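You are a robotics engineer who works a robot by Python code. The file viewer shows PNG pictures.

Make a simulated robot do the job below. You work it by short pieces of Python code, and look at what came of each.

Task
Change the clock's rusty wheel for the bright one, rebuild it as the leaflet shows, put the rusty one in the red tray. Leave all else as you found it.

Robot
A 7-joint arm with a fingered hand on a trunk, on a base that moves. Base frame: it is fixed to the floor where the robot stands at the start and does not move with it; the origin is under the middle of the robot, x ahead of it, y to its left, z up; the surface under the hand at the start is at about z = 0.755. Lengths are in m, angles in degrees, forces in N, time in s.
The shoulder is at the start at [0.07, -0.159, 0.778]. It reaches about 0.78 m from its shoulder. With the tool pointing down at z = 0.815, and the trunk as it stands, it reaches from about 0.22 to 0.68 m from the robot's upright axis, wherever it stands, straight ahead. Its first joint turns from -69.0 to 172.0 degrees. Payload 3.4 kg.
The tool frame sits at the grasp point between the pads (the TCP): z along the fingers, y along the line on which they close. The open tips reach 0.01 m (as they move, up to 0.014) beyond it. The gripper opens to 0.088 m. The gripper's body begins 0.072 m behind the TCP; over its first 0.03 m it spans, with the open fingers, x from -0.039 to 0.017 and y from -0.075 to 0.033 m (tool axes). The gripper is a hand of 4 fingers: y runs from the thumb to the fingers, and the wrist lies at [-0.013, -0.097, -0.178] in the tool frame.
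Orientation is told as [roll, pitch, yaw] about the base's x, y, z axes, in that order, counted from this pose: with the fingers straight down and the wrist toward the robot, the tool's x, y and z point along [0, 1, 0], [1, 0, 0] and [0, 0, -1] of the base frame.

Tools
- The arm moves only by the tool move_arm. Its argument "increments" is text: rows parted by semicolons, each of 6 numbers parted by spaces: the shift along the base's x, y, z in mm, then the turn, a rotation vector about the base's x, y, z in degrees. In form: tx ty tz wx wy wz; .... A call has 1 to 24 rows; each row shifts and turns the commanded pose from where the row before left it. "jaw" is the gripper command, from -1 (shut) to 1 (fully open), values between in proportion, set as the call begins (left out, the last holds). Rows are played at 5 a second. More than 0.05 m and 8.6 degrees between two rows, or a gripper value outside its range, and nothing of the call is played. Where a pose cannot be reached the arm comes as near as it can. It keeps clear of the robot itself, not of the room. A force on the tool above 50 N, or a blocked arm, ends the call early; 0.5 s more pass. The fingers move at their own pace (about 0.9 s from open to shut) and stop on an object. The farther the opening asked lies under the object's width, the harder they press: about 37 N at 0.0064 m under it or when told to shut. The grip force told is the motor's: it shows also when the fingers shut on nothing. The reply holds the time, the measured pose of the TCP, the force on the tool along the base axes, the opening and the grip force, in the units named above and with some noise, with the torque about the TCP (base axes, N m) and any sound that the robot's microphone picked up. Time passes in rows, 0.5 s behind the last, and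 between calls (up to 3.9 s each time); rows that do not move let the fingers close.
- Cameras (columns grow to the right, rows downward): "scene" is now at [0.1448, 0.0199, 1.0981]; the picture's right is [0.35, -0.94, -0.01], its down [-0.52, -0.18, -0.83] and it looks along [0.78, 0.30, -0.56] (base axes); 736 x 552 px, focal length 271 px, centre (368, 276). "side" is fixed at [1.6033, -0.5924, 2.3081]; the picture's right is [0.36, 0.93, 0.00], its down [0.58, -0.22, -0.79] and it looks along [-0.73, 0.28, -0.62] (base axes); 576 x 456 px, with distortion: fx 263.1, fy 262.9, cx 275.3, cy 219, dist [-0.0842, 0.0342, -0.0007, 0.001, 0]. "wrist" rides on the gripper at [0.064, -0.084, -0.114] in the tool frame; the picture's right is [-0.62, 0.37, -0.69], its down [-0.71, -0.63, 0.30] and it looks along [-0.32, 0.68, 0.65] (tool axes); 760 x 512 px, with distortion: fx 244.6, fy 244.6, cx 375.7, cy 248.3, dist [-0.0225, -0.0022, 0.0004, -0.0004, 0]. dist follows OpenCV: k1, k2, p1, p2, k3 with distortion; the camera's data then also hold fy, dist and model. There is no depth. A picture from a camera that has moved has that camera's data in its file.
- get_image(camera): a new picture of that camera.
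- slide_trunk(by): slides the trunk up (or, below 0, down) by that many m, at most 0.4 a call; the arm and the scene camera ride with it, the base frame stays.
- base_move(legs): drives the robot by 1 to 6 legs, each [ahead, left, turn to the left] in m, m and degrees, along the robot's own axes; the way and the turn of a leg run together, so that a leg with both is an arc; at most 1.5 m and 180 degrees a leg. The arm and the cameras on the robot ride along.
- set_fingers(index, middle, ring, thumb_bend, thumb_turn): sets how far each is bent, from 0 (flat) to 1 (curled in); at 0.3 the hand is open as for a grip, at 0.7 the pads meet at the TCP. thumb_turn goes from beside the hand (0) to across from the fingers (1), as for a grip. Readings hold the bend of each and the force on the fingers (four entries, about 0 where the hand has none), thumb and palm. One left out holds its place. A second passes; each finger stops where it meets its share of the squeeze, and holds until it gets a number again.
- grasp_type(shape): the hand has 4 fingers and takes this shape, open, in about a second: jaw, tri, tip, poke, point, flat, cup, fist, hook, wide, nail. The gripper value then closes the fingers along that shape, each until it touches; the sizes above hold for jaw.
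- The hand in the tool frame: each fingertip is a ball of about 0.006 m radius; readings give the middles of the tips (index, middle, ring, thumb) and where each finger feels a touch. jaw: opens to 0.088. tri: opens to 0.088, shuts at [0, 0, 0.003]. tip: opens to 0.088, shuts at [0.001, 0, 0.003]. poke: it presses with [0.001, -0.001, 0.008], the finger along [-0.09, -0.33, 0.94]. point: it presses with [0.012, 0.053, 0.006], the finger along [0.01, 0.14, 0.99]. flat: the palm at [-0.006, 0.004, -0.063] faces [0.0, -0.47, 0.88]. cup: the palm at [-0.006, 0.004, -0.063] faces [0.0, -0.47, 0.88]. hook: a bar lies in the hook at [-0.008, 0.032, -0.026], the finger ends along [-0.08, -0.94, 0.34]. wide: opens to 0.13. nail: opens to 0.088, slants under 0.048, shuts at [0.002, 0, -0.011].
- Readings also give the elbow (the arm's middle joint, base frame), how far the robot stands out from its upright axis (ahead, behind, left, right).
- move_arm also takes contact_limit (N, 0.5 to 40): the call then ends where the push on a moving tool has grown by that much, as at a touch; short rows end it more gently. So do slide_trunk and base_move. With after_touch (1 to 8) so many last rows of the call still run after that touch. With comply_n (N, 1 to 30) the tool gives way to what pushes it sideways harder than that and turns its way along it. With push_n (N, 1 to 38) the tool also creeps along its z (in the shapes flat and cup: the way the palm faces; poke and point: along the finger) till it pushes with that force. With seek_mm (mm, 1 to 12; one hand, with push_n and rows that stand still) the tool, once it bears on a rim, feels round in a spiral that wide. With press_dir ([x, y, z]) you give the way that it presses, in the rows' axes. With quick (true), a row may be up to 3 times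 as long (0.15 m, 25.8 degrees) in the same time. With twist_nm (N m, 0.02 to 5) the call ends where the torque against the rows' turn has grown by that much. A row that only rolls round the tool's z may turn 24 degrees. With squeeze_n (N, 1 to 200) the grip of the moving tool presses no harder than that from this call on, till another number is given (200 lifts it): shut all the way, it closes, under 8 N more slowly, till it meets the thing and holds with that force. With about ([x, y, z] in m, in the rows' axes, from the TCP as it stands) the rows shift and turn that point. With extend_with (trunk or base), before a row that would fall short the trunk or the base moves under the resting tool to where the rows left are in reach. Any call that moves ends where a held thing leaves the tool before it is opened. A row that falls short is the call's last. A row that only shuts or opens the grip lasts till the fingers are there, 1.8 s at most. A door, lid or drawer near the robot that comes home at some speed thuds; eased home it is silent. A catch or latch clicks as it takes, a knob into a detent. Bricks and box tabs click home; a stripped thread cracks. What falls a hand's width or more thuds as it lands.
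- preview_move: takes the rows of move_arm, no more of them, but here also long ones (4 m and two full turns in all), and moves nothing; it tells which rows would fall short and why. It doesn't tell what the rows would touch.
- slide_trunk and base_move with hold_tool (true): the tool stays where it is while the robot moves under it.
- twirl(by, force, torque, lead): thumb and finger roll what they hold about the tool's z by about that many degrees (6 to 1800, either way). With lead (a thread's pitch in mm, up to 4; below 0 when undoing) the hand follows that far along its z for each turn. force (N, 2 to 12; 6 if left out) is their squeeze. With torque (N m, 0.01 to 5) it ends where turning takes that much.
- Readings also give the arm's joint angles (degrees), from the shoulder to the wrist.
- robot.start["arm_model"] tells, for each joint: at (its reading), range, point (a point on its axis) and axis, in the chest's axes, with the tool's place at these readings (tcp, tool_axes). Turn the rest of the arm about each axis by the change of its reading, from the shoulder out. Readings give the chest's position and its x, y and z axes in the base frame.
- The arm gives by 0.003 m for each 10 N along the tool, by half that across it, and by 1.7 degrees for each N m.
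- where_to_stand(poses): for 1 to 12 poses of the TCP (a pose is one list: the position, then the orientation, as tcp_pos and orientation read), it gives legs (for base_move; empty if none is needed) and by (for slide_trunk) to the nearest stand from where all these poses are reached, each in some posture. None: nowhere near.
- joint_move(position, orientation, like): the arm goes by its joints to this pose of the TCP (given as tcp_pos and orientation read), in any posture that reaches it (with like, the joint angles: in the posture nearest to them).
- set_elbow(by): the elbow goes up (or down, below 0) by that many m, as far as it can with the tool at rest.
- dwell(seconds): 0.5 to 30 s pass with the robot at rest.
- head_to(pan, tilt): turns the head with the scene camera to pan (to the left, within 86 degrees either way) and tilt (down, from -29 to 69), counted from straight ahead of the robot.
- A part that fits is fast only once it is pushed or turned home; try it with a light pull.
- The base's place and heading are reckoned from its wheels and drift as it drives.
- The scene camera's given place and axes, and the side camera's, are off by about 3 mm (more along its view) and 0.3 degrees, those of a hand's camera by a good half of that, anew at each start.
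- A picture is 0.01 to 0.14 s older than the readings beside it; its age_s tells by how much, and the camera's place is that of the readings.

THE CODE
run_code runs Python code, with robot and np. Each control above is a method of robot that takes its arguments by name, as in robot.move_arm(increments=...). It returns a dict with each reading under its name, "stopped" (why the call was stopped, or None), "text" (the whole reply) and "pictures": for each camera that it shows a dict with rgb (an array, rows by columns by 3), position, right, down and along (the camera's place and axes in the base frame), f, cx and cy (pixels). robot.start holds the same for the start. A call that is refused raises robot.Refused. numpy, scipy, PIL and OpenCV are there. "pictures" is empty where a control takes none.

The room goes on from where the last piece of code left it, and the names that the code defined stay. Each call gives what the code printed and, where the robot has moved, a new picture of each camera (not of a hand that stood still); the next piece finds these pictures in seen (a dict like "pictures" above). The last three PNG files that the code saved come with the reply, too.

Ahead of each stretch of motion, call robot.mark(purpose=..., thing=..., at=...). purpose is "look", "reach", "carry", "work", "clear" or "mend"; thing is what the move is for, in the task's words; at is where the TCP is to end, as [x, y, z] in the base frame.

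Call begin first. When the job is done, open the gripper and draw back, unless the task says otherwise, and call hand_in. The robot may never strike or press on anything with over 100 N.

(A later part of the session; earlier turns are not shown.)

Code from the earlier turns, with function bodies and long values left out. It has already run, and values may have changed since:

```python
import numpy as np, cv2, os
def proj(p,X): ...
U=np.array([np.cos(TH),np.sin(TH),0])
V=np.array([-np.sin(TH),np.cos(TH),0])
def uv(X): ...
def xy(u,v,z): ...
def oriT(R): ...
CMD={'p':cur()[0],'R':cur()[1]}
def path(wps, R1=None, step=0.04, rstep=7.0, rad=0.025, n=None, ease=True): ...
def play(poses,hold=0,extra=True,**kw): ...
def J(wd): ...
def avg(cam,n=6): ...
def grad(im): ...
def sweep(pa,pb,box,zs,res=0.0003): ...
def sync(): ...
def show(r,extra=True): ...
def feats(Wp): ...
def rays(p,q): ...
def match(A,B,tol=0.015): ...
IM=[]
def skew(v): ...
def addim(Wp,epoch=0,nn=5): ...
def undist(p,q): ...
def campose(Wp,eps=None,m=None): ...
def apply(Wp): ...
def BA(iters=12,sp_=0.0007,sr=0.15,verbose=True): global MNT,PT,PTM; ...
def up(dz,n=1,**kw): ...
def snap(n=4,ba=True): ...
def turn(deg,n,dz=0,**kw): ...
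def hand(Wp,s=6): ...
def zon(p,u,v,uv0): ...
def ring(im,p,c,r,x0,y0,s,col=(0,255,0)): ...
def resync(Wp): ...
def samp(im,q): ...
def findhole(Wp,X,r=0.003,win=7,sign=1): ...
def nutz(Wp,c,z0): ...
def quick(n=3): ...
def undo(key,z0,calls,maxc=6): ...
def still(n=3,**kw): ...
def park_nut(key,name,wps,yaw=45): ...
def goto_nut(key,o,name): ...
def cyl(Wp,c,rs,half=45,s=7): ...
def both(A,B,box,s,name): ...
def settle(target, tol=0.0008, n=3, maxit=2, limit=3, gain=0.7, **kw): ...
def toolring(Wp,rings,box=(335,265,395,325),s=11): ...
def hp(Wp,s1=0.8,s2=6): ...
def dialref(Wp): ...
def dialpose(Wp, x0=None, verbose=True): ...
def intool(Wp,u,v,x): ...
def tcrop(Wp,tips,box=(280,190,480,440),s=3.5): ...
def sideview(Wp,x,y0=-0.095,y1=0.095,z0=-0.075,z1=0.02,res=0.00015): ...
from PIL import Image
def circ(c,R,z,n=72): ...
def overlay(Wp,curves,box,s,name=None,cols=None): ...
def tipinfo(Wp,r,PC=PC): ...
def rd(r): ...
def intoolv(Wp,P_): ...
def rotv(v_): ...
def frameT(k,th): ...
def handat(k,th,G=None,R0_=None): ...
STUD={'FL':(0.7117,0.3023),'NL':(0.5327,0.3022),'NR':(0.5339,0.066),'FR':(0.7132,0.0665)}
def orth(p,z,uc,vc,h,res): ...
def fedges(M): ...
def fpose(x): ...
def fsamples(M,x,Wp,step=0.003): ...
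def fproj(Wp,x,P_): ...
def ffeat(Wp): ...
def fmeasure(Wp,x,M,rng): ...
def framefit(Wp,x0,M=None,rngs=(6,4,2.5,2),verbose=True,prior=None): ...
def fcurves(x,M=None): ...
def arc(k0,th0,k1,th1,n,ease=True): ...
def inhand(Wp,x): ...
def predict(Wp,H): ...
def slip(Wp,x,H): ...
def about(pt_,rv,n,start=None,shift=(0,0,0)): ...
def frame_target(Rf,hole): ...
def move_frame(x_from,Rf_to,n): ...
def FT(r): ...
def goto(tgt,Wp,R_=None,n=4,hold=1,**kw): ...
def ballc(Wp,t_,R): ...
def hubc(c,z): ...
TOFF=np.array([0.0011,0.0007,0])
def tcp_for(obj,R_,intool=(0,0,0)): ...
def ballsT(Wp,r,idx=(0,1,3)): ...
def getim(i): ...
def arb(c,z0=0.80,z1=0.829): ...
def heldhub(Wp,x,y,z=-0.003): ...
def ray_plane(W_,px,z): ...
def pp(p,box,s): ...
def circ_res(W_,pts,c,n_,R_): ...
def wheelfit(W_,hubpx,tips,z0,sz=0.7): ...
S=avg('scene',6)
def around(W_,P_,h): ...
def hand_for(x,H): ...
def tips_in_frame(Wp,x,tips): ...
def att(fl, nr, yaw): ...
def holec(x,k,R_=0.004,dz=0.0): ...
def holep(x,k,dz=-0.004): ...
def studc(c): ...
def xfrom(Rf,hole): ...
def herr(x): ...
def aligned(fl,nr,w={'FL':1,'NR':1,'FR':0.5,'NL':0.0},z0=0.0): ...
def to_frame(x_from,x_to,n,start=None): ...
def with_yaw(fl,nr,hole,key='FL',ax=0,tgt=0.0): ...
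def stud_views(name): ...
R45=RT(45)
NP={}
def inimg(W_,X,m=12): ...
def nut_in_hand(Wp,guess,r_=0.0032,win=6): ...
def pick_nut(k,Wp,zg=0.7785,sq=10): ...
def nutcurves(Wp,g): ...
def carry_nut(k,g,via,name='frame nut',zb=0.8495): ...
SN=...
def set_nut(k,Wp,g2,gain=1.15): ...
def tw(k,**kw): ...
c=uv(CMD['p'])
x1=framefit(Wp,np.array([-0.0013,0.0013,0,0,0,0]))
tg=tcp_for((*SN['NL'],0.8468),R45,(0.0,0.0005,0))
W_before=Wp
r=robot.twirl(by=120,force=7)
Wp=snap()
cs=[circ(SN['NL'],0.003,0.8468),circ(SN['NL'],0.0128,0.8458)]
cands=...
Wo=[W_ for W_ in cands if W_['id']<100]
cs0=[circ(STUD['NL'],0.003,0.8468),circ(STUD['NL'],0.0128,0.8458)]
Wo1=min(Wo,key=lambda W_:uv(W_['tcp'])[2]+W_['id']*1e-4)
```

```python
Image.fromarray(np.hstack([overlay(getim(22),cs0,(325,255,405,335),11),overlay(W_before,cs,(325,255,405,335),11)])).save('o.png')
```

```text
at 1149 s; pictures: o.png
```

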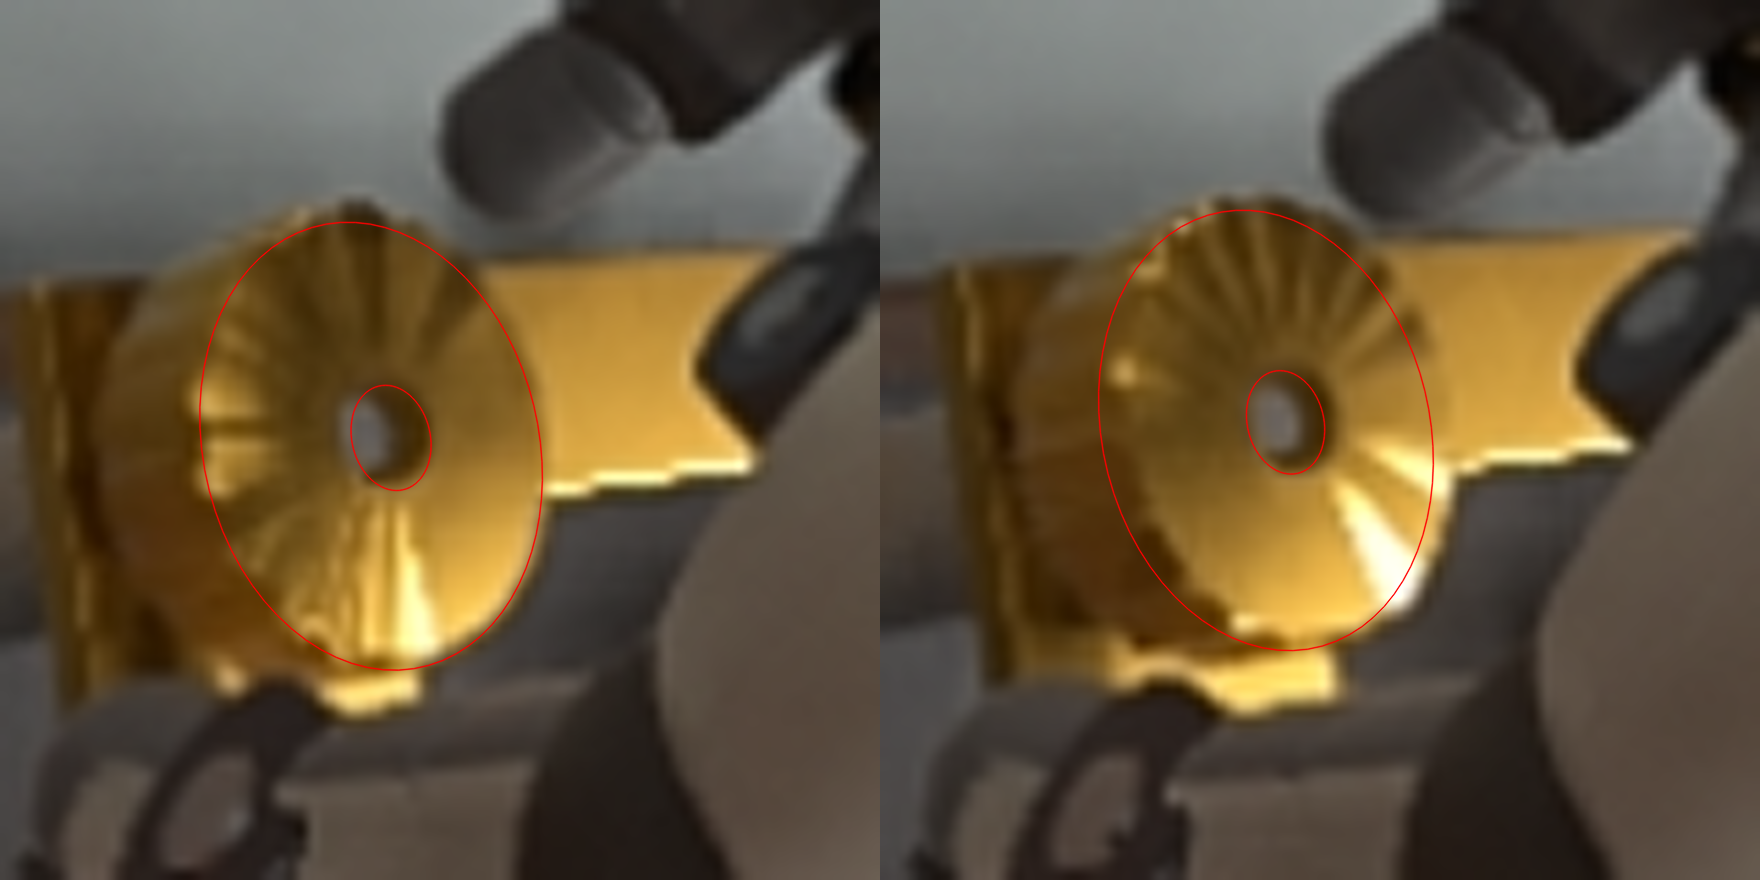

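```python
def ortho(W_,z,u0,u1,v0,v1,res=0.00025):
    us=np.arange(u1,u0,-res); vs=np.arange(v1,v0,-res); A,B=np.meshgrid(us,vs,indexing='ij')
    X_=A[...,None]*U+B[...,None]*V+np.array([0,0,z]); q=np.array(proj(W_,X_.reshape(-1,3))).reshape(A.shape+(2,)).astype(np.float32)
    return cv2.remap(np.ascontiguousarray(W_['rgb']).astype(np.uint8),q[...,0],q[...,1],cv2.INTER_CUBIC)
def shift_of(Wa,Wb,z,u0,u1,v0,v1,res=0.00025):
    a=cv2.cvtColor(ortho(Wa,z,u0,u1,v0,v1,res),cv2.COLOR_RGB2GRAY).astype(np.float32); b=cv2.cvtColor(ortho(Wb,z,u0,u1,v0,v1,res),cv2.COLOR_RGB2GRAY).astype(np.float32)
    M=np.eye(2,3,dtype=np.float32); cc,M=cv2.findTransformECC(a,b,M,cv2.MOTION_TRANSLATION,(3,200,1e-6),None,5)
    return np.round([-M[1,2]*res*1e3,-M[0,2]*res*1e3],2),round(cc,3)
for a_,b_ in ((147,151),(148,152),(146,150)):
    Wa,Wb=getim(a_),getim(b_)
    print(a_,b_,'dial VII',shift_of(Wa,Wb,0.8373,0.56,0.60,0.20,0.24),'dial V',shift_of(Wa,Wb,0.8373,0.56,0.60,0.15,0.19),'base corner',shift_of(Wa,Wb,0.786,0.515,0.53,0.30,0.322),'block',shift_of(Wa,Wb,0.773,0.49,0.505,0.32,0.345))
for i in (146,147,148,150,151,152):
    x_=framefit(getim(i),np.array([-0.0013,0.0013,0,0,0,0]),prior=np.array([0,0,0.5,1,1,0]))
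S1=avg('scene',8)
a=cv2.resize(S['rgb'][335:400,470:535].astype(np.uint8),None,fx=12,fy=12,interpolation=cv2.INTER_CUBIC);b=cv2.resize(S1['rgb'][335:400,470:535].astype(np.uint8),None,fx=12,fy=12,interpolation=cv2.INTER_CUBIC)
Image.fromarray(np.hstack([a,b])).save('o.png')
```

```text
147 151 dial VII (array([-0.2 , -0.25], dtype=float32), 0.993) dial V (array([0.69, 0.23], dtype=float32), 0.941) base corner (array([ 0.06, -0.88], dtype=float32), 0.972) block (array([0.09, 1.11], dtype=float32), 0.941)
148 152 dial VII (array([-0.1 , -0.43], dtype=float32), 0.981) dial V (array([ 0.13, -0.17], dtype=float32), 0.995) base corner (array([ 0.11, -0.93], dtype=float32), 0.961) block (array([0.02, 0.71], dtype=float32), 0.989)
146 150 dial VII (array([-0.29, -0.34], dtype=float32), 0.978) dial V (array([-7.66, 21.84], dtype=float32), 0.38) base corner (array([ 0.09, -0.44], dtype=float32), 0.906) block (array([0.07, 0.8 ], dtype=float32), 0.941)
frame mm [ 0.21  1.15 -0.9 ] rot [ 0.03  0.04 -0.05] n 113 / 122 holes {'FL': [0.0, 1.1, -0.9], 'NL': [0.0, 1.3, -0.8], 'NR': [-0.2, 1.3, -0.9], 'FR': [-0.2, 1.1, -1.0]}
frame mm [-5.88 -0.81  3.24] rot [ 0.03  0.04 -1.92] n 56 / 79 holes {'FL': [-2.2, -3.8, 3.2], 'NL': [-2.1, 2.2, 3.4], 'NR': [-10.1, 2.3, 3.3], 'FR': [-10.2, -3.7, 3.1]}
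frame mm [ 0.31  1.25 -0.89] rot [0.03 0.05 0.08] n 89 / 94 holes {'FL': [-0.1, 1.4, -0.9], 'NL': [-0.1, 1.2, -0.7], 'NR': [0.2, 1.2, -0.9], 'FR': [0.2, 1.4, -1.0]}
frame mm [ 0.22  0.81 -1.17] rot [0.17 0.04 0.18] n 99 / 103 holes {'FL': [-0.4, 1.1, -0.9], 'NL': [-0.4, 0.6, -0.8], 'NR': [0.3, 0.6, -1.5], 'FR': [0.3, 1.2, -1.6]}
frame mm [ 0.45  0.7  -0.97] rot [ 0.02 -0.    0.06] n 88 / 92 holes {'FL': [0.1, 0.8, -0.9], 'NL': [0.1, 0.7, -0.9], 'NR': [0.3, 0.7, -1.0], 'FR': [0.3, 0.8, -1.0]}
frame mm [-3.16  0.14  0.53] rot [-0.   -0.03 -0.07] n 59 / 71 holes {'FL': [-3.3, 0.1, 0.6], 'NL': [-3.3, 0.3, 0.5], 'NR': [-3.6, 0.3, 0.5], 'FR': [-3.6, 0.1, 0.6]}
at 1149 s; pictures: o.png
```

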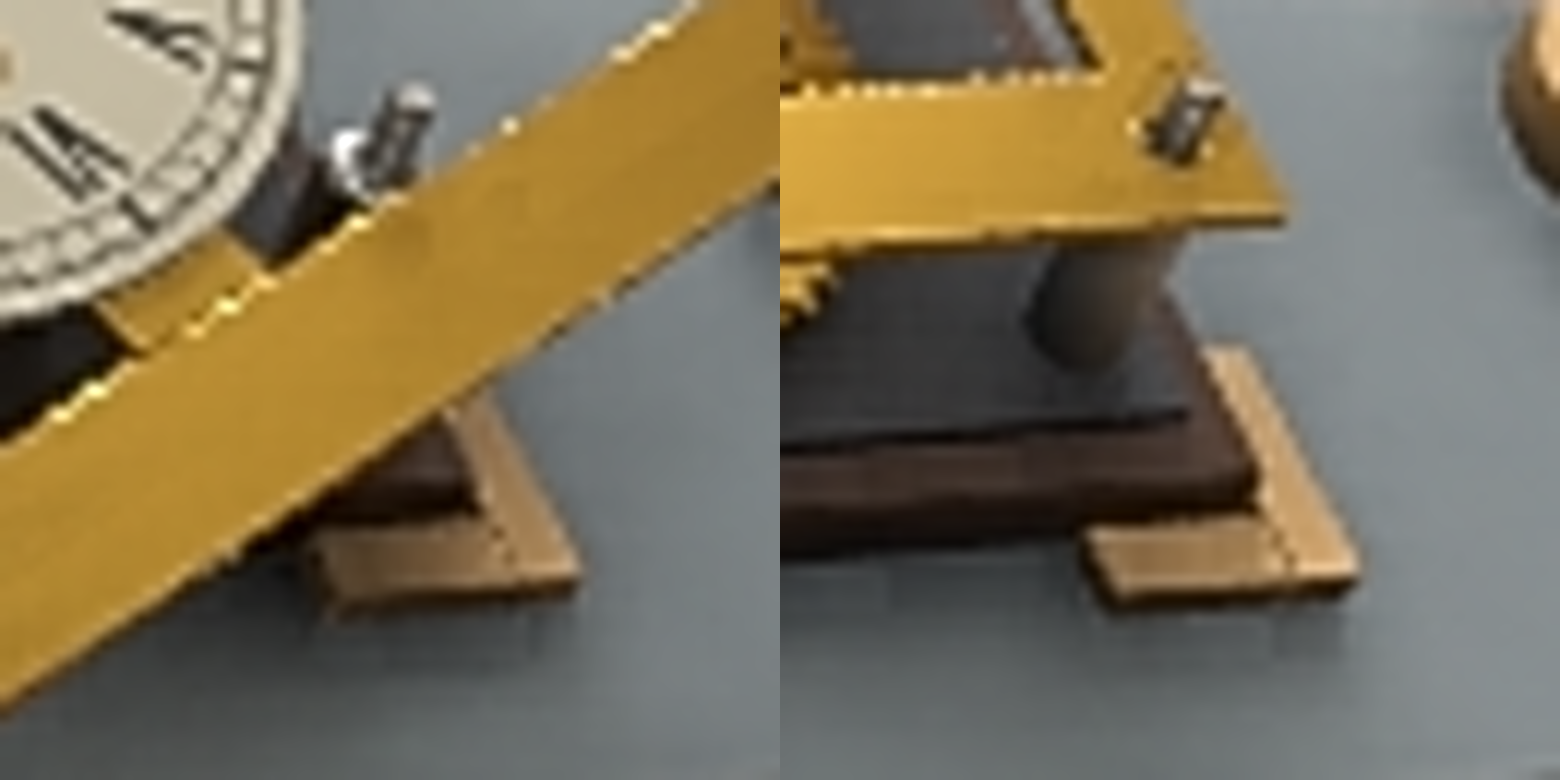

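```python
def reach_nut(k,via=[]):
    c=uv(CMD['p']); tg=tcp_for((NP[k][0],NP[k][1],0.7785),R45,(0.0008,0,0))
    robot.mark(purpose='reach',thing='frame nut',at=xy(*tg).tolist())
    P=path([(c[0],c[1],0.888)]+via+[(tg[0],tg[1]-0.012,0.88),(tg[0],tg[1],0.82),(tg[0],tg[1],0.797)],R45,rad=0.035)
    r=play(P,hold=1,jaw=J(0.038),extra=False); Wp=snap()
    q,sc=findhole(Wp,xy(NP[k][0],NP[k][1],0.7802),r=0.0032); m=ray_plane(Wp,q,0.7802); print('nut seen at',np.round(m,4),round(sc,2),'had',np.round(NP[k],4))
    if sc>0.8 and np.linalg.norm(m-NP[k][:2])<0.003: NP[k]=np.array([m[0],m[1],0.7802])
    return Wp
def stud_view(Wp,g2,k):
    overlay(Wp,nutcurves(Wp,g2)+studc(SN[k])[:3],(305,260,385,330),16,'o.png')
Wp=reach_nut('FL')
Wg,g=pick_nut('FL',Wp)
Wp,g2=carry_nut('FR',g,[],zb=0.863)
stud_view(Wp,g2,'FR')
```

```text
t 1151.7 uvz [0.6438 0.4407 0.7979] ori [-0.18  0.12 44.91] F [-0.14  0.69  0.2 ] T [ 0.016 -0.015  0.01 ] w 0.0377 gf 0.0 stop None
snap 153 tcp [0.6438 0.4404 0.7973] ori [-0.22  0.19 44.89] -cmd [-1.1 -0.3  0.3] eps [-0.  -0.3 -0.6] mnt [ 1.4 -0.8 -2.1]
nut seen at [0.6442 0.4427] 1.0 had [0.644  0.4426 0.7803]
t 1153.2 uvz [0.6464 0.4398 0.7786] ori [-0.3   0.08 44.89] F [0.06 0.13 1.  ] T [ 0.02  -0.025 -0.02 ] w 0.0377 gf 0.1 stop None
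t 1154.9 uvz [0.647  0.4395 0.7784] ori [-0.3   0.05 44.89] F [-0.6  -0.11 -0.2 ] T [ 0.007 -0.019  0.01 ] w 0.0198 gf 10.2 stop None
   > mean force: [-0.12, 0.12, 0.15]
   > touch: [[-0.0002, 0.0119, 0.0028], -, -, [0.0005, -0.0132, 0.0029]]
   F uvz [-0.15  0.07  0.15] T uvz [ 0.007 -0.019  0.01 ] w 0.0198 ff [8.5, 0.0, 0.0, 0.0, 8.8, 0.0] tips [[0.0002, 0.0152, 0.003], [0.0017, -0.018, 0.0017]] touch [[-0.0002, 0.0119, 0.0028], None, None, [0.0005, -0.0132, 0.0029]] None
snap 154 tcp [0.6469 0.44   0.7787] ori [-0.22  0.16 44.9 ] -cmd [ 0.8 -1.2  0.4] eps [-0.2  0.5  0.4] mnt [ 1.5 -0.8 -2.1]
nut in tool [ 2.2 -1.4 -1.5] 1.0 [359.9 291.1]
t 1158.6 uvz [0.7135 0.0657 0.8748] ori [-0.13  0.17 44.93] F [-0.22  0.03 -0.1 ] T [-0.018 -0.038 -0.02 ] w 0.0194 gf 9.2 stop None
   > touch: [[0.0006, 0.0128, 0.0033], -, -, [-0.0001, -0.0137, 0.0021]]
   F uvz [-0.22  0.03 -0.1 ] T uvz [-0.018 -0.038 -0.02 ] w 0.0194 ff [8.6, 0.0, 0.1, 0.0, 8.4, 0.0] tips [[0.0002, 0.0152, 0.003], [-0.0004, -0.0169, 0.0018]] touch [[0.0006, 0.0128, 0.0033], None, None, [-0.0001, -0.0137, 0.0021]] None
snap 155 tcp [0.7143 0.066  0.8749] ori [-0.11  0.12 44.95] -cmd [-0.4  0.   1.1] eps [0.8 0.3 0.1] mnt [ 1.5 -0.8 -2.1]
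nut in tool [ 2.2 -0.9 -1.5] 1.0 [360.3 290.5] nut top [0.7118 0.0682 0.8764] off stud mm [0.  0.4]
at 1159 s; pictures: scene, wrist, side, o.png
```

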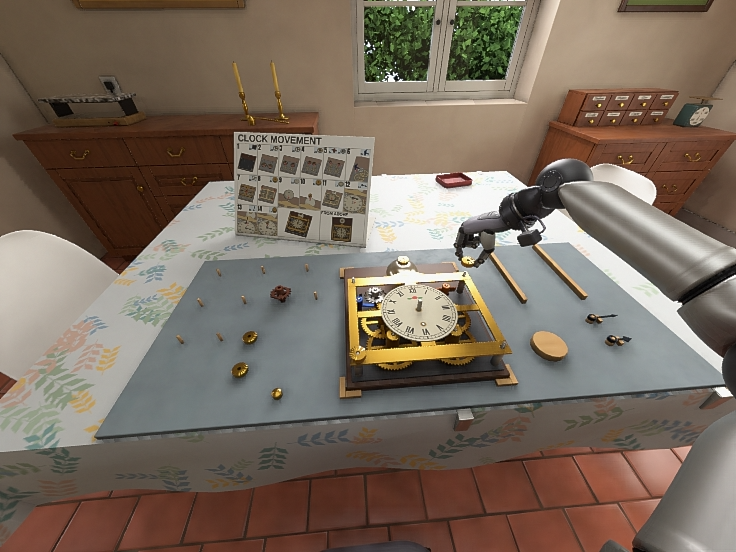

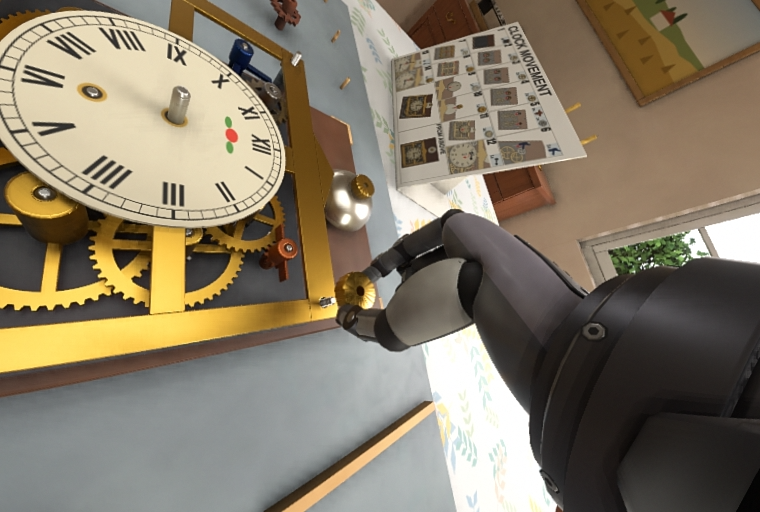

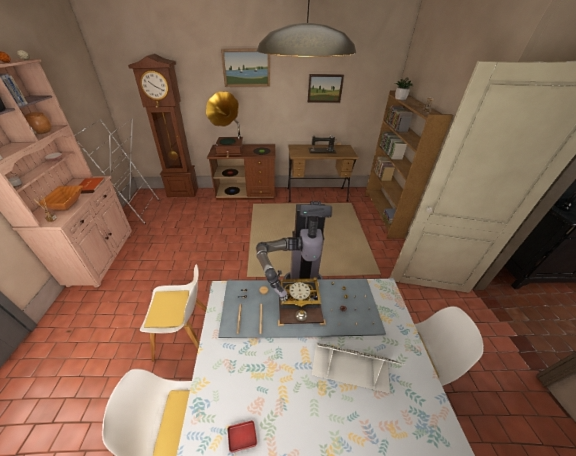

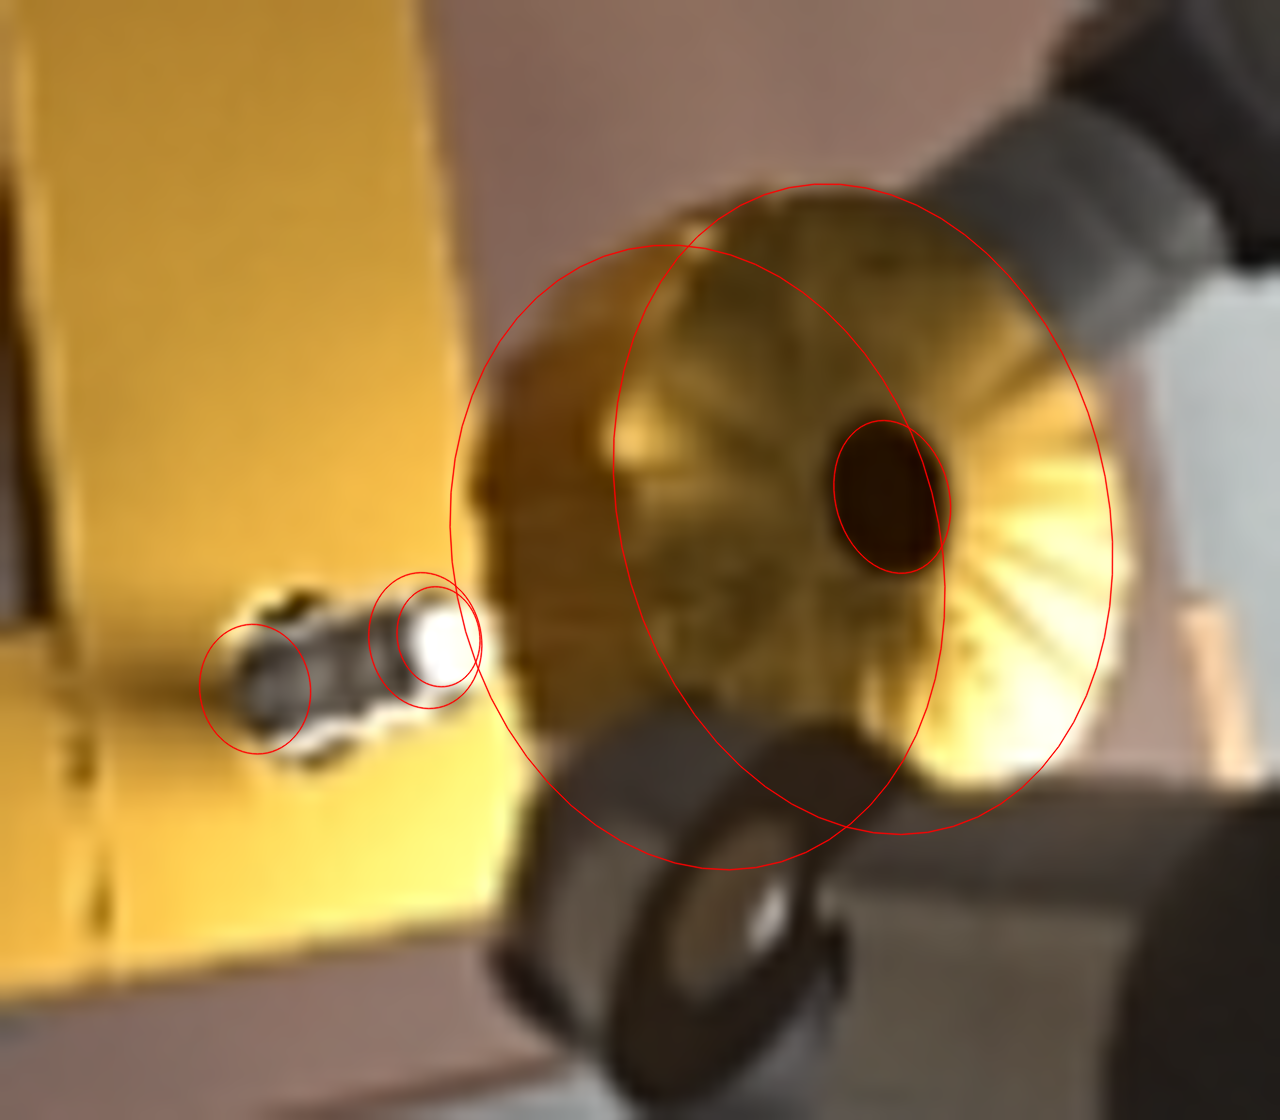

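```python
def lower_nut(k,Wp,g2):
    w=uv(Wp['tcp']+Wp['Rt']@g2); e=SN[k]-w[:2]; c=uv(CMD['p'])
    r=play(path([(c[0]+e[0],c[1]+e[1],c[2]-(w[2]-0.8625))],n=3),hold=1,extra=False)
    W2=snap(); g3,sc,px=nut_in_hand(W2,g2); w=uv(W2['tcp']+W2['Rt']@g3)
    print('nut in tool',np.round((g3-TOFF)*1000,1),round(sc,2),'nut top',np.round(w,4),'off stud mm',np.round((w[:2]-SN[k])*1000,1))
    return set_nut(k,W2,g3,gain=1.0)
SN['FR']=ray_plane(Wp,pp((447,645),(305,260),16),0.8455); print(SN['FR'])
Wp,g3,w,r=lower_nut('FR',Wp,g2)
```

```text
[0.7122 0.0674]
t 1159.7 uvz [0.7146 0.0642 0.8602] ori [-0.16  0.17 44.88] F [-0.4  -0.67 -0.7 ] T [ 0.015  0.016 -0.03 ] w 0.0194 gf 9.7 stop None
   > touch: [[-0.0003, 0.0118, 0.0034], -, -, [0.0002, -0.0129, 0.0015]]
snap 156 tcp [0.7146 0.0643 0.8606] ori [-0.14  0.13 44.89] -cmd [-0.4 -0.8  0.7] eps [-0.   0.2  0.4] mnt [ 1.5 -0.8 -2.1]
nut in tool [ 2.2 -0.9 -1.5] 0.99 nut top [0.7121 0.0665 0.8621] off stud mm [-0.  -0.9]
t 1162.0 uvz [0.7146 0.065  0.8496] ori [-0.22  0.07 44.86] F [-1.4   0.35  0.6 ] T [ 0.02  -0.025 -0.02 ] w 0.0198 gf 9.9 stop stopped in row 9: the force on the tool changed by as much as was asked; the commanded pose now lies on the row's line, as far along as the tool got
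   > touch: [[-0.0003, 0.012, 0.0031], -, -, [0.0013, -0.0135, 0.0026]]
   > stopped in row 9: the force on the tool changed by as much as was asked; the commanded pose now lies on the row's line, as far along as the tool got
   F uvz [-1.4   0.35  0.6 ] T uvz [ 0.02  -0.025 -0.02 ] w 0.0198 ff [8.8, 0.0, 0.0, 0.0, 9.0, 0.0] tips [[0.0002, 0.0152, 0.003], [-0.0004, -0.0169, 0.0018]] touch [[-0.0003, 0.012, 0.0031], None, None, [0.0013, -0.0135, 0.0026]] stopped in row 9: the force on the tool changed by as much as was asked; the commanded pose now lies on the row's line, as far along as the tool got
snap 157 tcp [0.7147 0.065  0.8502] ori [-0.18  0.11 44.91] -cmd [0.2 0.  0.6] eps [0.2 0.  0.6] mnt [ 1.5 -0.8 -2.1]
nut in tool [ 2.2 -0.9 -1.5] 0.99 [360.3 290.5] nut top [0.7123 0.0672 0.8517] off stud mm [ 0.1 -0.1]
at 1162 s; pictures: scene, wrist, side, o.png
```

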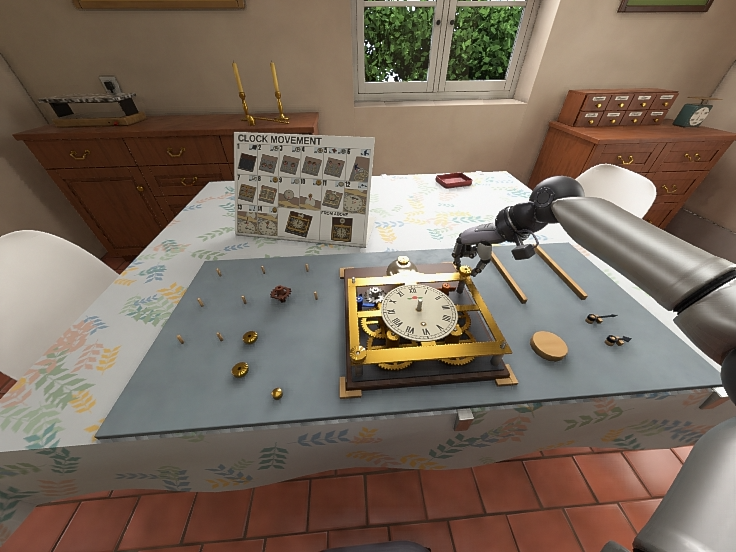

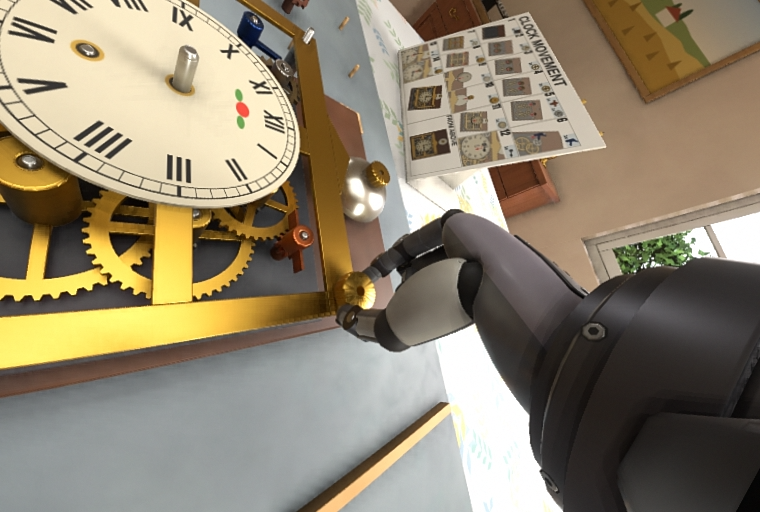

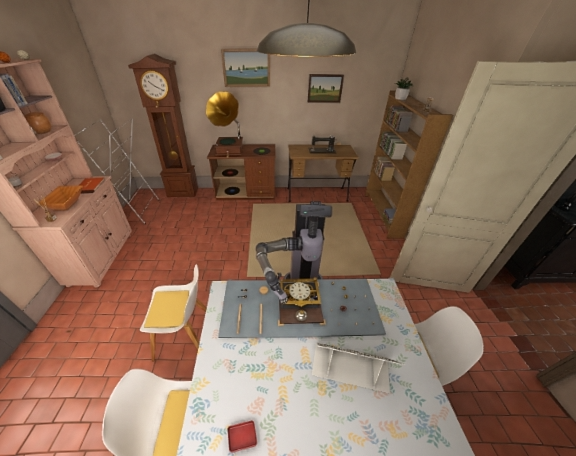

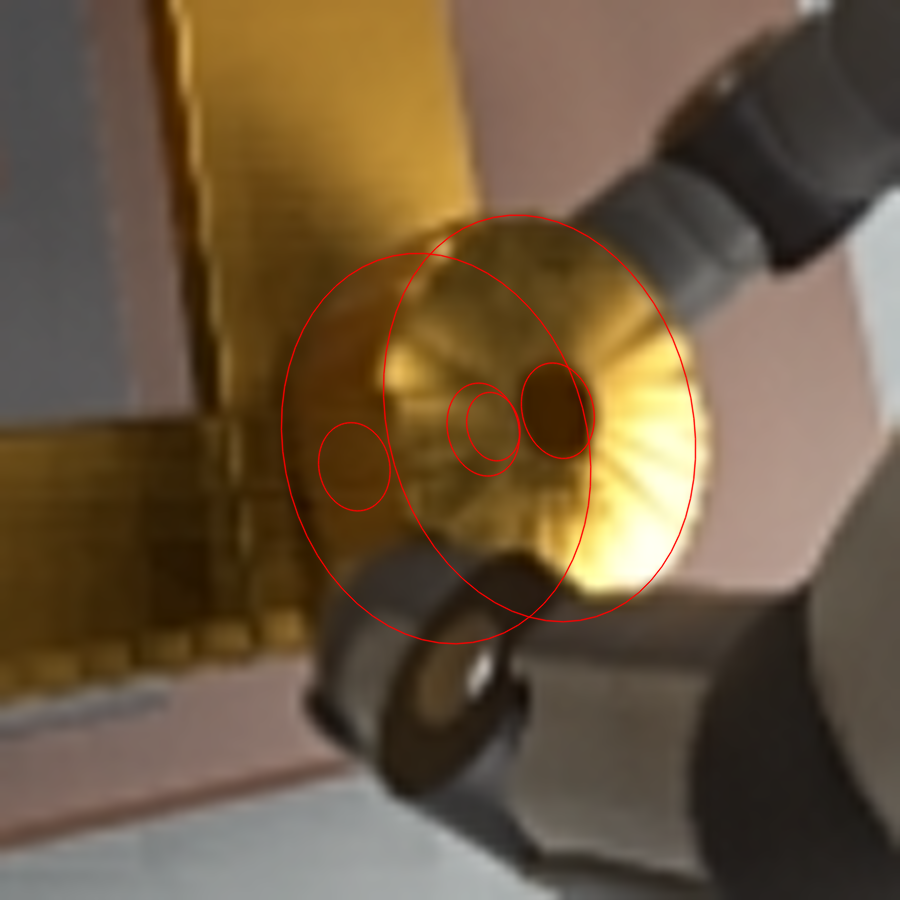

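```python
def centre_on(k,Wp,g3,tol=0.0012):
    e=(g3-TOFF-np.array([-0.0004,0.0004,0]))[:2]
    if np.abs(e).max()>tol:
        d=CMD['R']@np.array([e[0],e[1],0])
        r=play([(CMD['p'],CMD['R']),(CMD['p']+d*0.5,CMD['R']),(CMD['p']+d,CMD['R'])],jaw=J(0.031),extra=False)
        Wp=snap(); print('nut in tool',np.round((intoolv(Wp,(*SN[k],0.8517))-TOFF)*1000,1))
    return Wp
robot.mark(purpose='work',thing='frame nut',at=xy(*SN['FR'],0.846).tolist())
Wp=centre_on('FR',Wp,g3)
r,Wp,z=tw('FR',by=1100,force=7,lead=1.2,torque=0.1)
```

```text
t 1164.4 uvz [0.7125 0.0664 0.8506] ori [-0.12  0.17 44.95] F [0.28 0.1  0.3 ] T [-0.019 -0.007  0.01 ] w 0.0308 gf 0.1 stop None
snap 158 tcp [0.713  0.0666 0.8496] ori [-0.17  0.12 44.89] -cmd [1.2 0.7 0. ] eps [ 0.6  0.2 -0.9] mnt [ 1.5 -0.8 -2.1]
nut in tool [ 0.  -0.8 -2.1]
t 1220.2 uvz [0.7111 0.0663 0.8472] ori [-0.18  0.18 44.84] F [-0.79 -0.18  1.  ] T [-0.036  0.04   0.04 ] w 0.0237 gf 0.1 stop None
   > mean force: [0.57, 0.72, 0.1]
   > fingers rolled: 1104.0
   > strokes: 27
snap 159 tcp [0.7126 0.0661 0.8465] ori [-0.19  0.13 44.9 ] -cmd [ 1.5 -0.2 -0.7] eps [ 1.5 -0.2 -0.7] mnt [ 1.5 -0.8 -2.1]
nut top 0.8497 miss 0.0012 score 0.79 px [365.2 293. ]
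at 1220 s; pictures: scene, wrist, side, o.png
```

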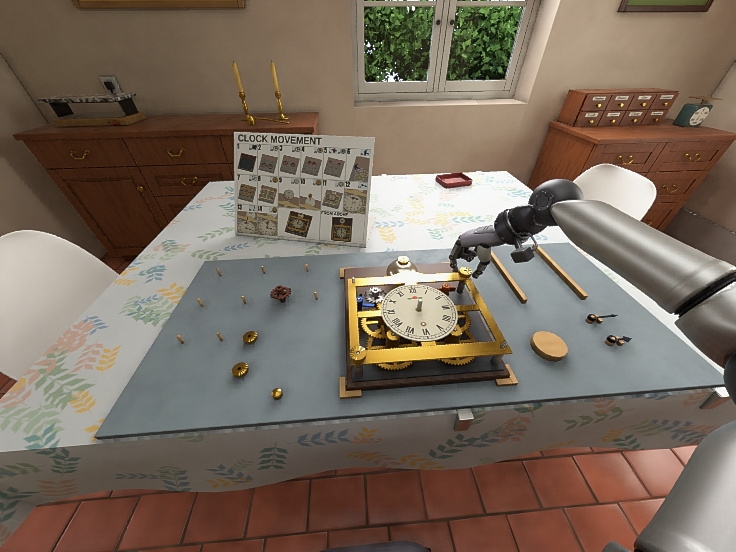

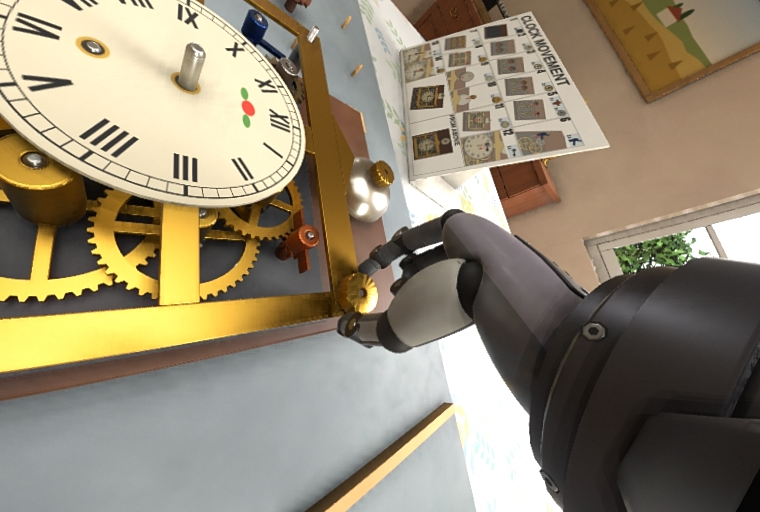

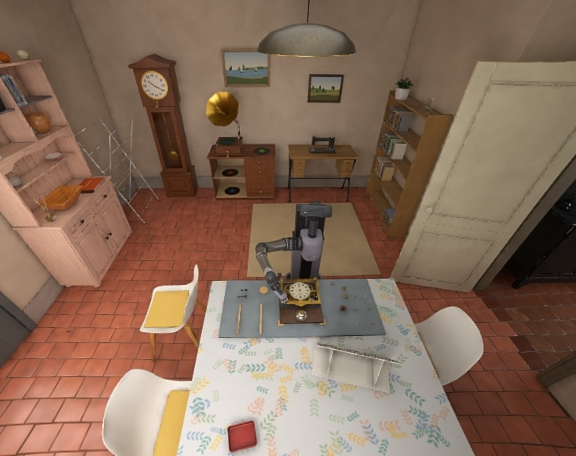

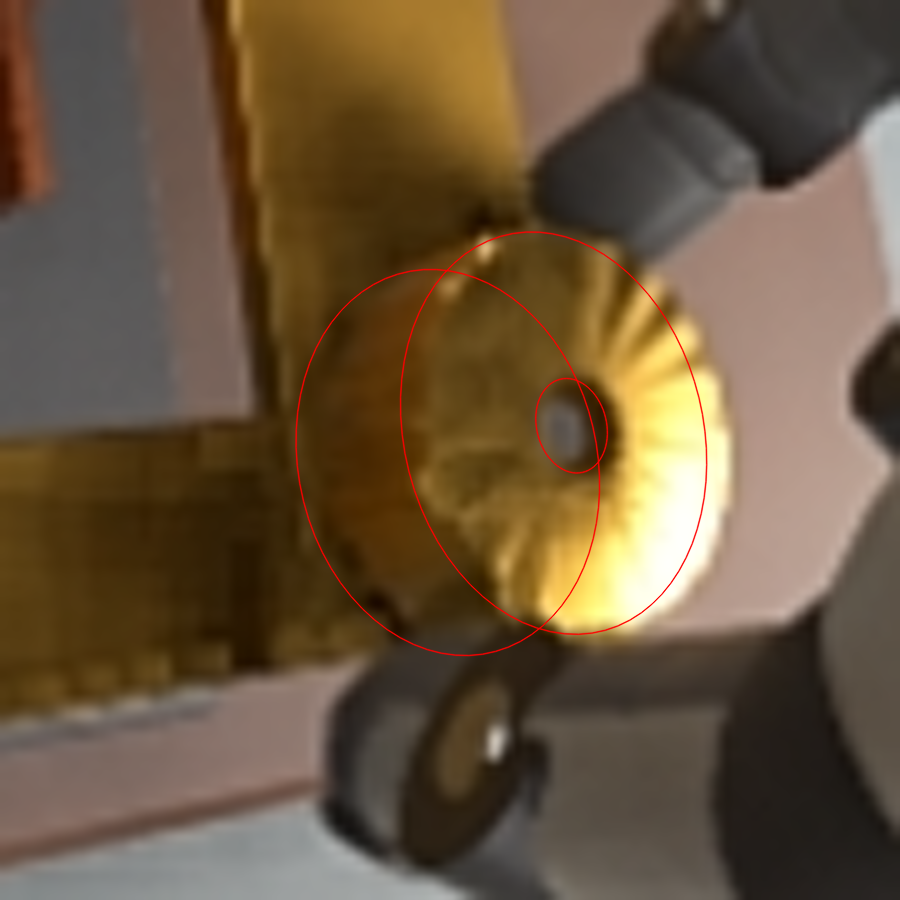

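```python
r,Wp,z=tw('FR',by=720,force=7)
```

```text
t 1231.4 uvz [0.7111 0.0663 0.8472] ori [-0.19  0.17 44.85] F [ 0.42  0.9  -0.5 ] T [-0.013  0.006  0.03 ] w 0.0263 gf 0.0 stop it turns too hard, or the strokes slip, at about 0.18 N m
   > mean force: [-1.83, -1.2, 0.13]
   > fingers rolled: 134.0
   > strokes: 4
   > stopped: it turns too hard, or the strokes slip, at about 0.18 N m
snap 160 tcp [0.7126 0.066  0.8466] ori [-0.19  0.13 44.91] -cmd [ 1.4 -0.3 -0.7] eps [ 1.4 -0.3 -0.7] mnt [ 1.4 -0.8 -2.1]
nut top 0.8494 miss 0.0023 score 0.8 px [365.3 294.7]
at 1231 s; pictures: scene, wrist, side, o.png
```

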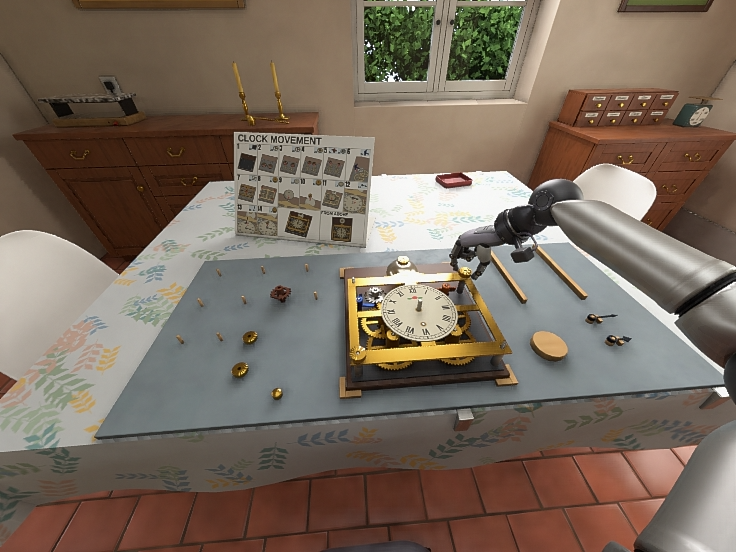

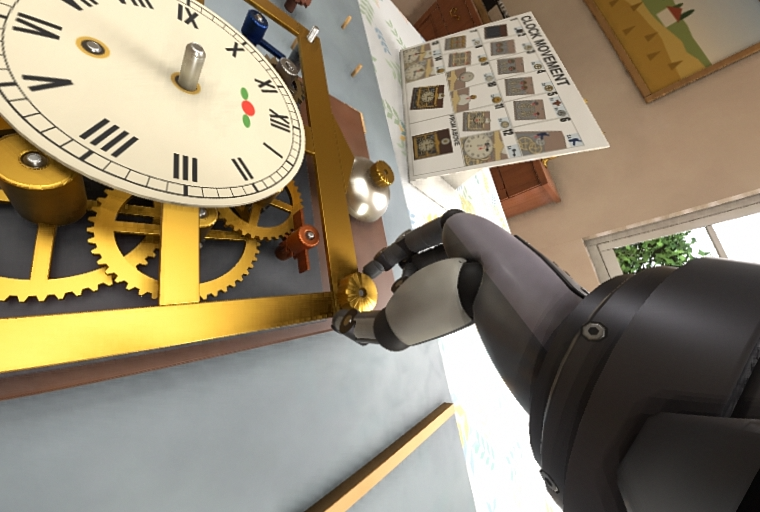

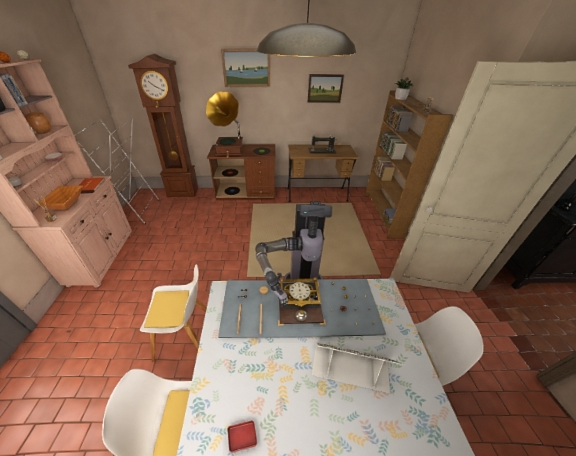

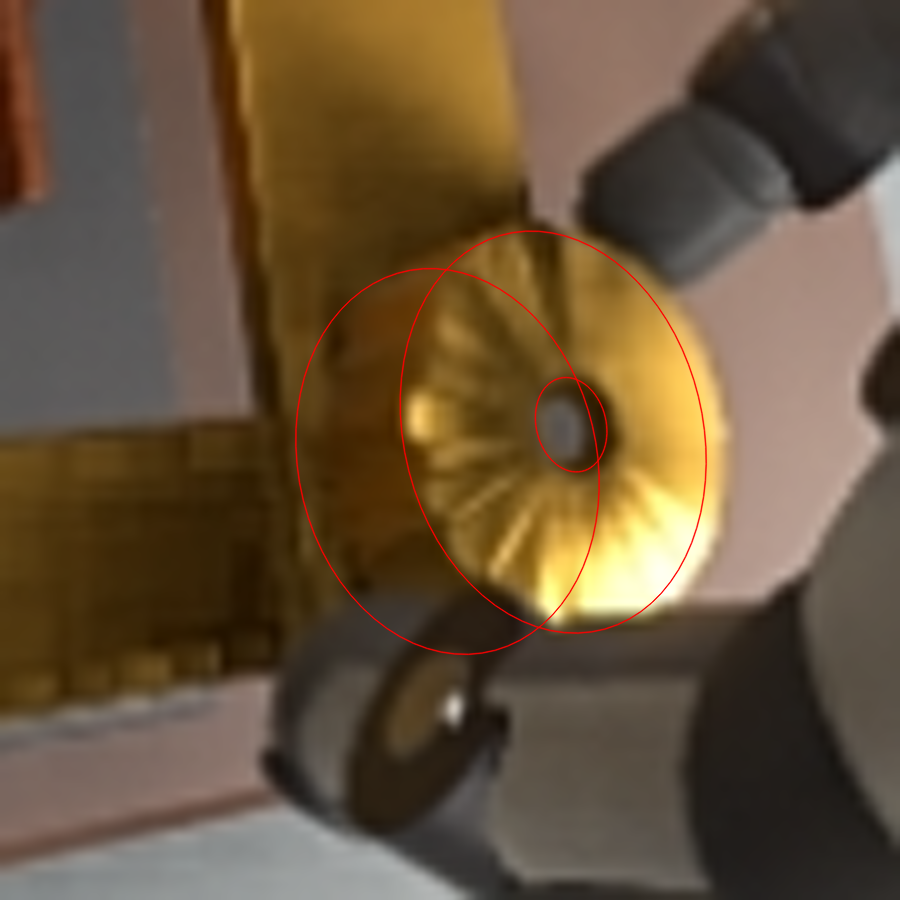

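```python
def orig(k):
    c=[W_ for W_ in IM if W_['id']<60 and np.linalg.norm(uv(W_['tcp'])-np.array([*STUD[k],0.847]))<0.006]
    print([(W_['id'],np.round(uv(W_['tcp']),4),round(oriT(W_['Rt'])[2])) for W_ in c]); return c[0]
def cmpnut(k,W_):
    Image.fromarray(np.hstack([overlay(orig(k),[],(335,265,395,325),14),overlay(W_,[],(335,265,395,325),14)])).save('o.png')
cmpnut('FR',Wp)
```

```text
[(37, array([0.7121, 0.0659, 0.8477]), 45), (38, array([0.7116, 0.0668, 0.8509]), 45)]
at 1231 s; pictures: o.png
```

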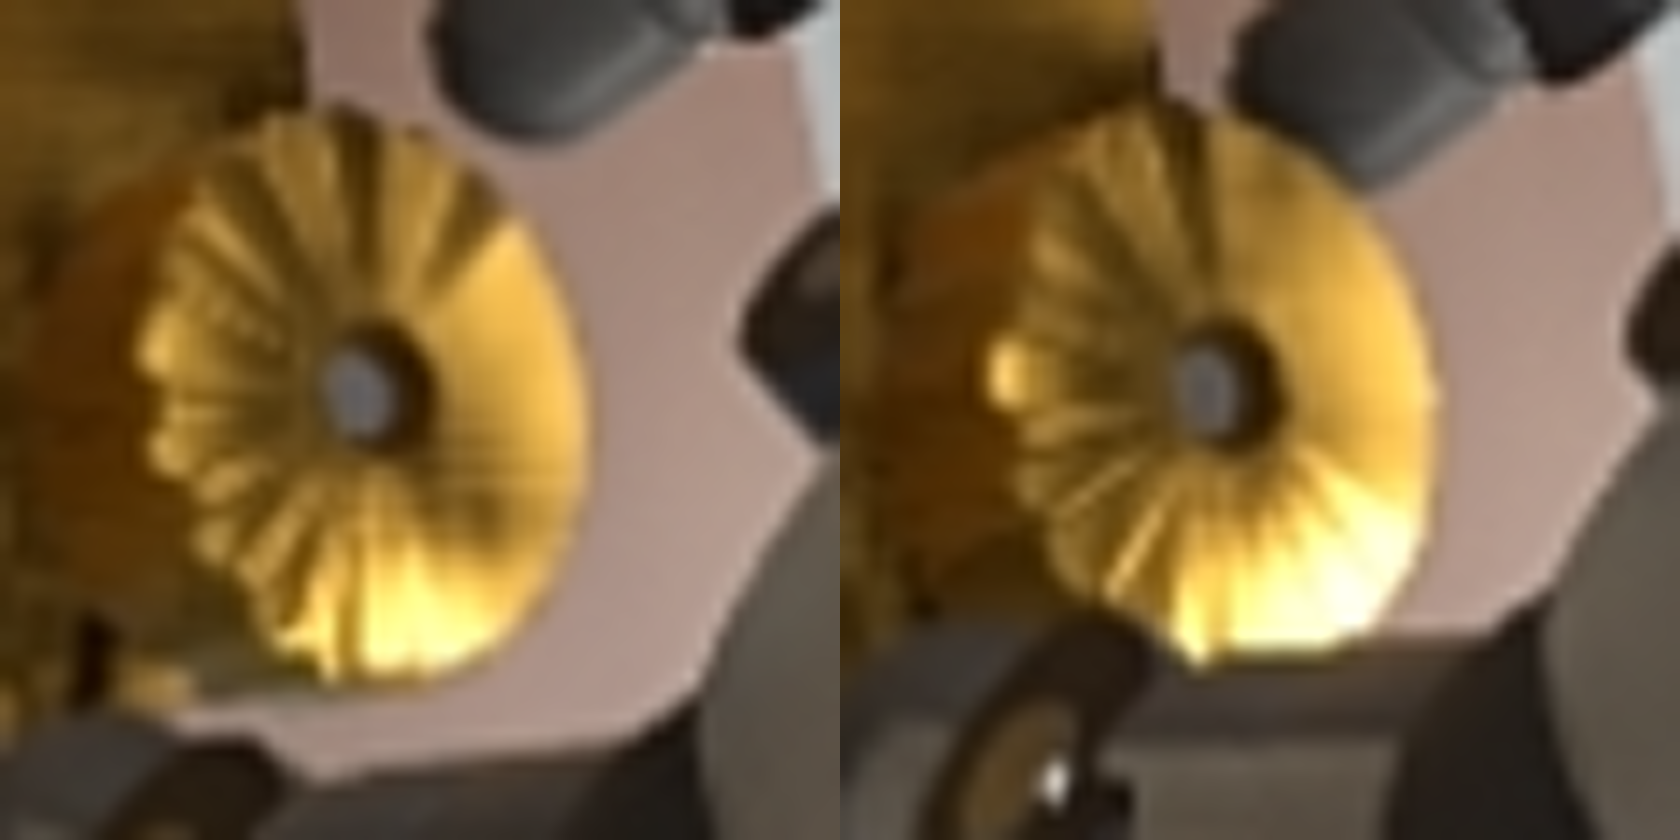

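```python
resync(Wp)
Wp=reach_nut('FR')
Wg,g=pick_nut('FR',Wp)
Wp,g2=carry_nut('FL',g,[],zb=0.864)
stud_view(Wp,g2,'FL')
```

```text
t 1235.6 uvz [0.6296 0.5106 0.7988] ori [ 0.13  0.05 44.9 ] F [1.38 0.29 0.2 ] T [0. 0. 0.] w 0.0366 gf 0.0 stop None
snap 161 tcp [0.6303 0.5104 0.7992] ori [ 0.1   0.08 44.85] -cmd [-0.9  0.7  2.2] eps [ 0.7 -0.2  0.4] mnt [ 1.4 -0.8 -2.1]
nut seen at [0.6301 0.5111] 1.0 had [0.6304 0.5115 0.7798]
t 1237.2 uvz [0.6305 0.5077 0.7782] ori [ 0.09  0.   44.98] F [-0.56 -0.2   0.1 ] T [-0.048  0.015  0.01 ] w 0.0366 gf 0.0 stop None
t 1238.9 uvz [0.6306 0.5075 0.7782] ori [ 0.09  0.02 44.97] F [0.33 0.55 0.8 ] T [-0.032 -0.001 -0.02 ] w 0.0185 gf 10.0 stop None
   > mean force: [0.28, 0.17, 0.27]
   > touch: [[0.0008, 0.0114, 0.0047], -, -, [-0.0002, -0.0128, 0.0022]]
   F uvz [0.21 0.25 0.27] T uvz [-0.032 -0.001 -0.02 ] w 0.0185 ff [8.9, 0.0, 0.0, 0.0, 8.8, 0.0] tips [[0.0008, 0.0151, 0.0041], [-0.0004, -0.0171, 0.002]] touch [[0.0008, 0.0114, 0.0047], None, None, [-0.0002, -0.0128, 0.0022]] None
snap 162 tcp [0.6303 0.5084 0.7787] ori [ 0.06  0.06 44.89] -cmd [-1.6 -0.2  1.3] eps [-0.3  0.8  0.5] mnt [ 1.4 -0.8 -2.1]
nut in tool [ 0.9 -1.1 -1.5] 1.0 [361.5 292.1]
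t 1241.7 uvz [0.7093 0.3034 0.8767] ori [ 0.17 -0.02 44.97] F [ 0.09  0.03 -0.1 ] T [-0.02   0.025  0.01 ] w 0.0177 gf 9.6 stop None
   > touch: [[-0.0001, 0.0117, 0.0041], -, -, [0.0006, -0.0128, 0.0021]]
   F uvz [ 0.09  0.03 -0.1 ] T uvz [-0.02   0.025  0.01 ] w 0.0177 ff [9.1, 0.1, 0.0, 0.1, 9.0, 0.0] tips [[-0.0001, 0.0146, 0.0043], [0.0016, -0.0172, 0.002]] touch [[-0.0001, 0.0117, 0.0041], None, None, [0.0006, -0.0128, 0.0021]] None
snap 163 tcp [0.7099 0.304  0.8765] ori [ 0.15  0.01 44.87] -cmd [-2.8  1.1  1.7] eps [ 0.6  0.6 -0.3] mnt [ 1.4 -0.8 -2.1]
nut in tool [ 1.6 -0.7 -1.5] 1.0 [361.1 290.9] nut top [0.7081 0.3058 0.878 ] off stud mm [-2.9  1.8]
at 1242 s; pictures: scene, wrist, side, o.png
```

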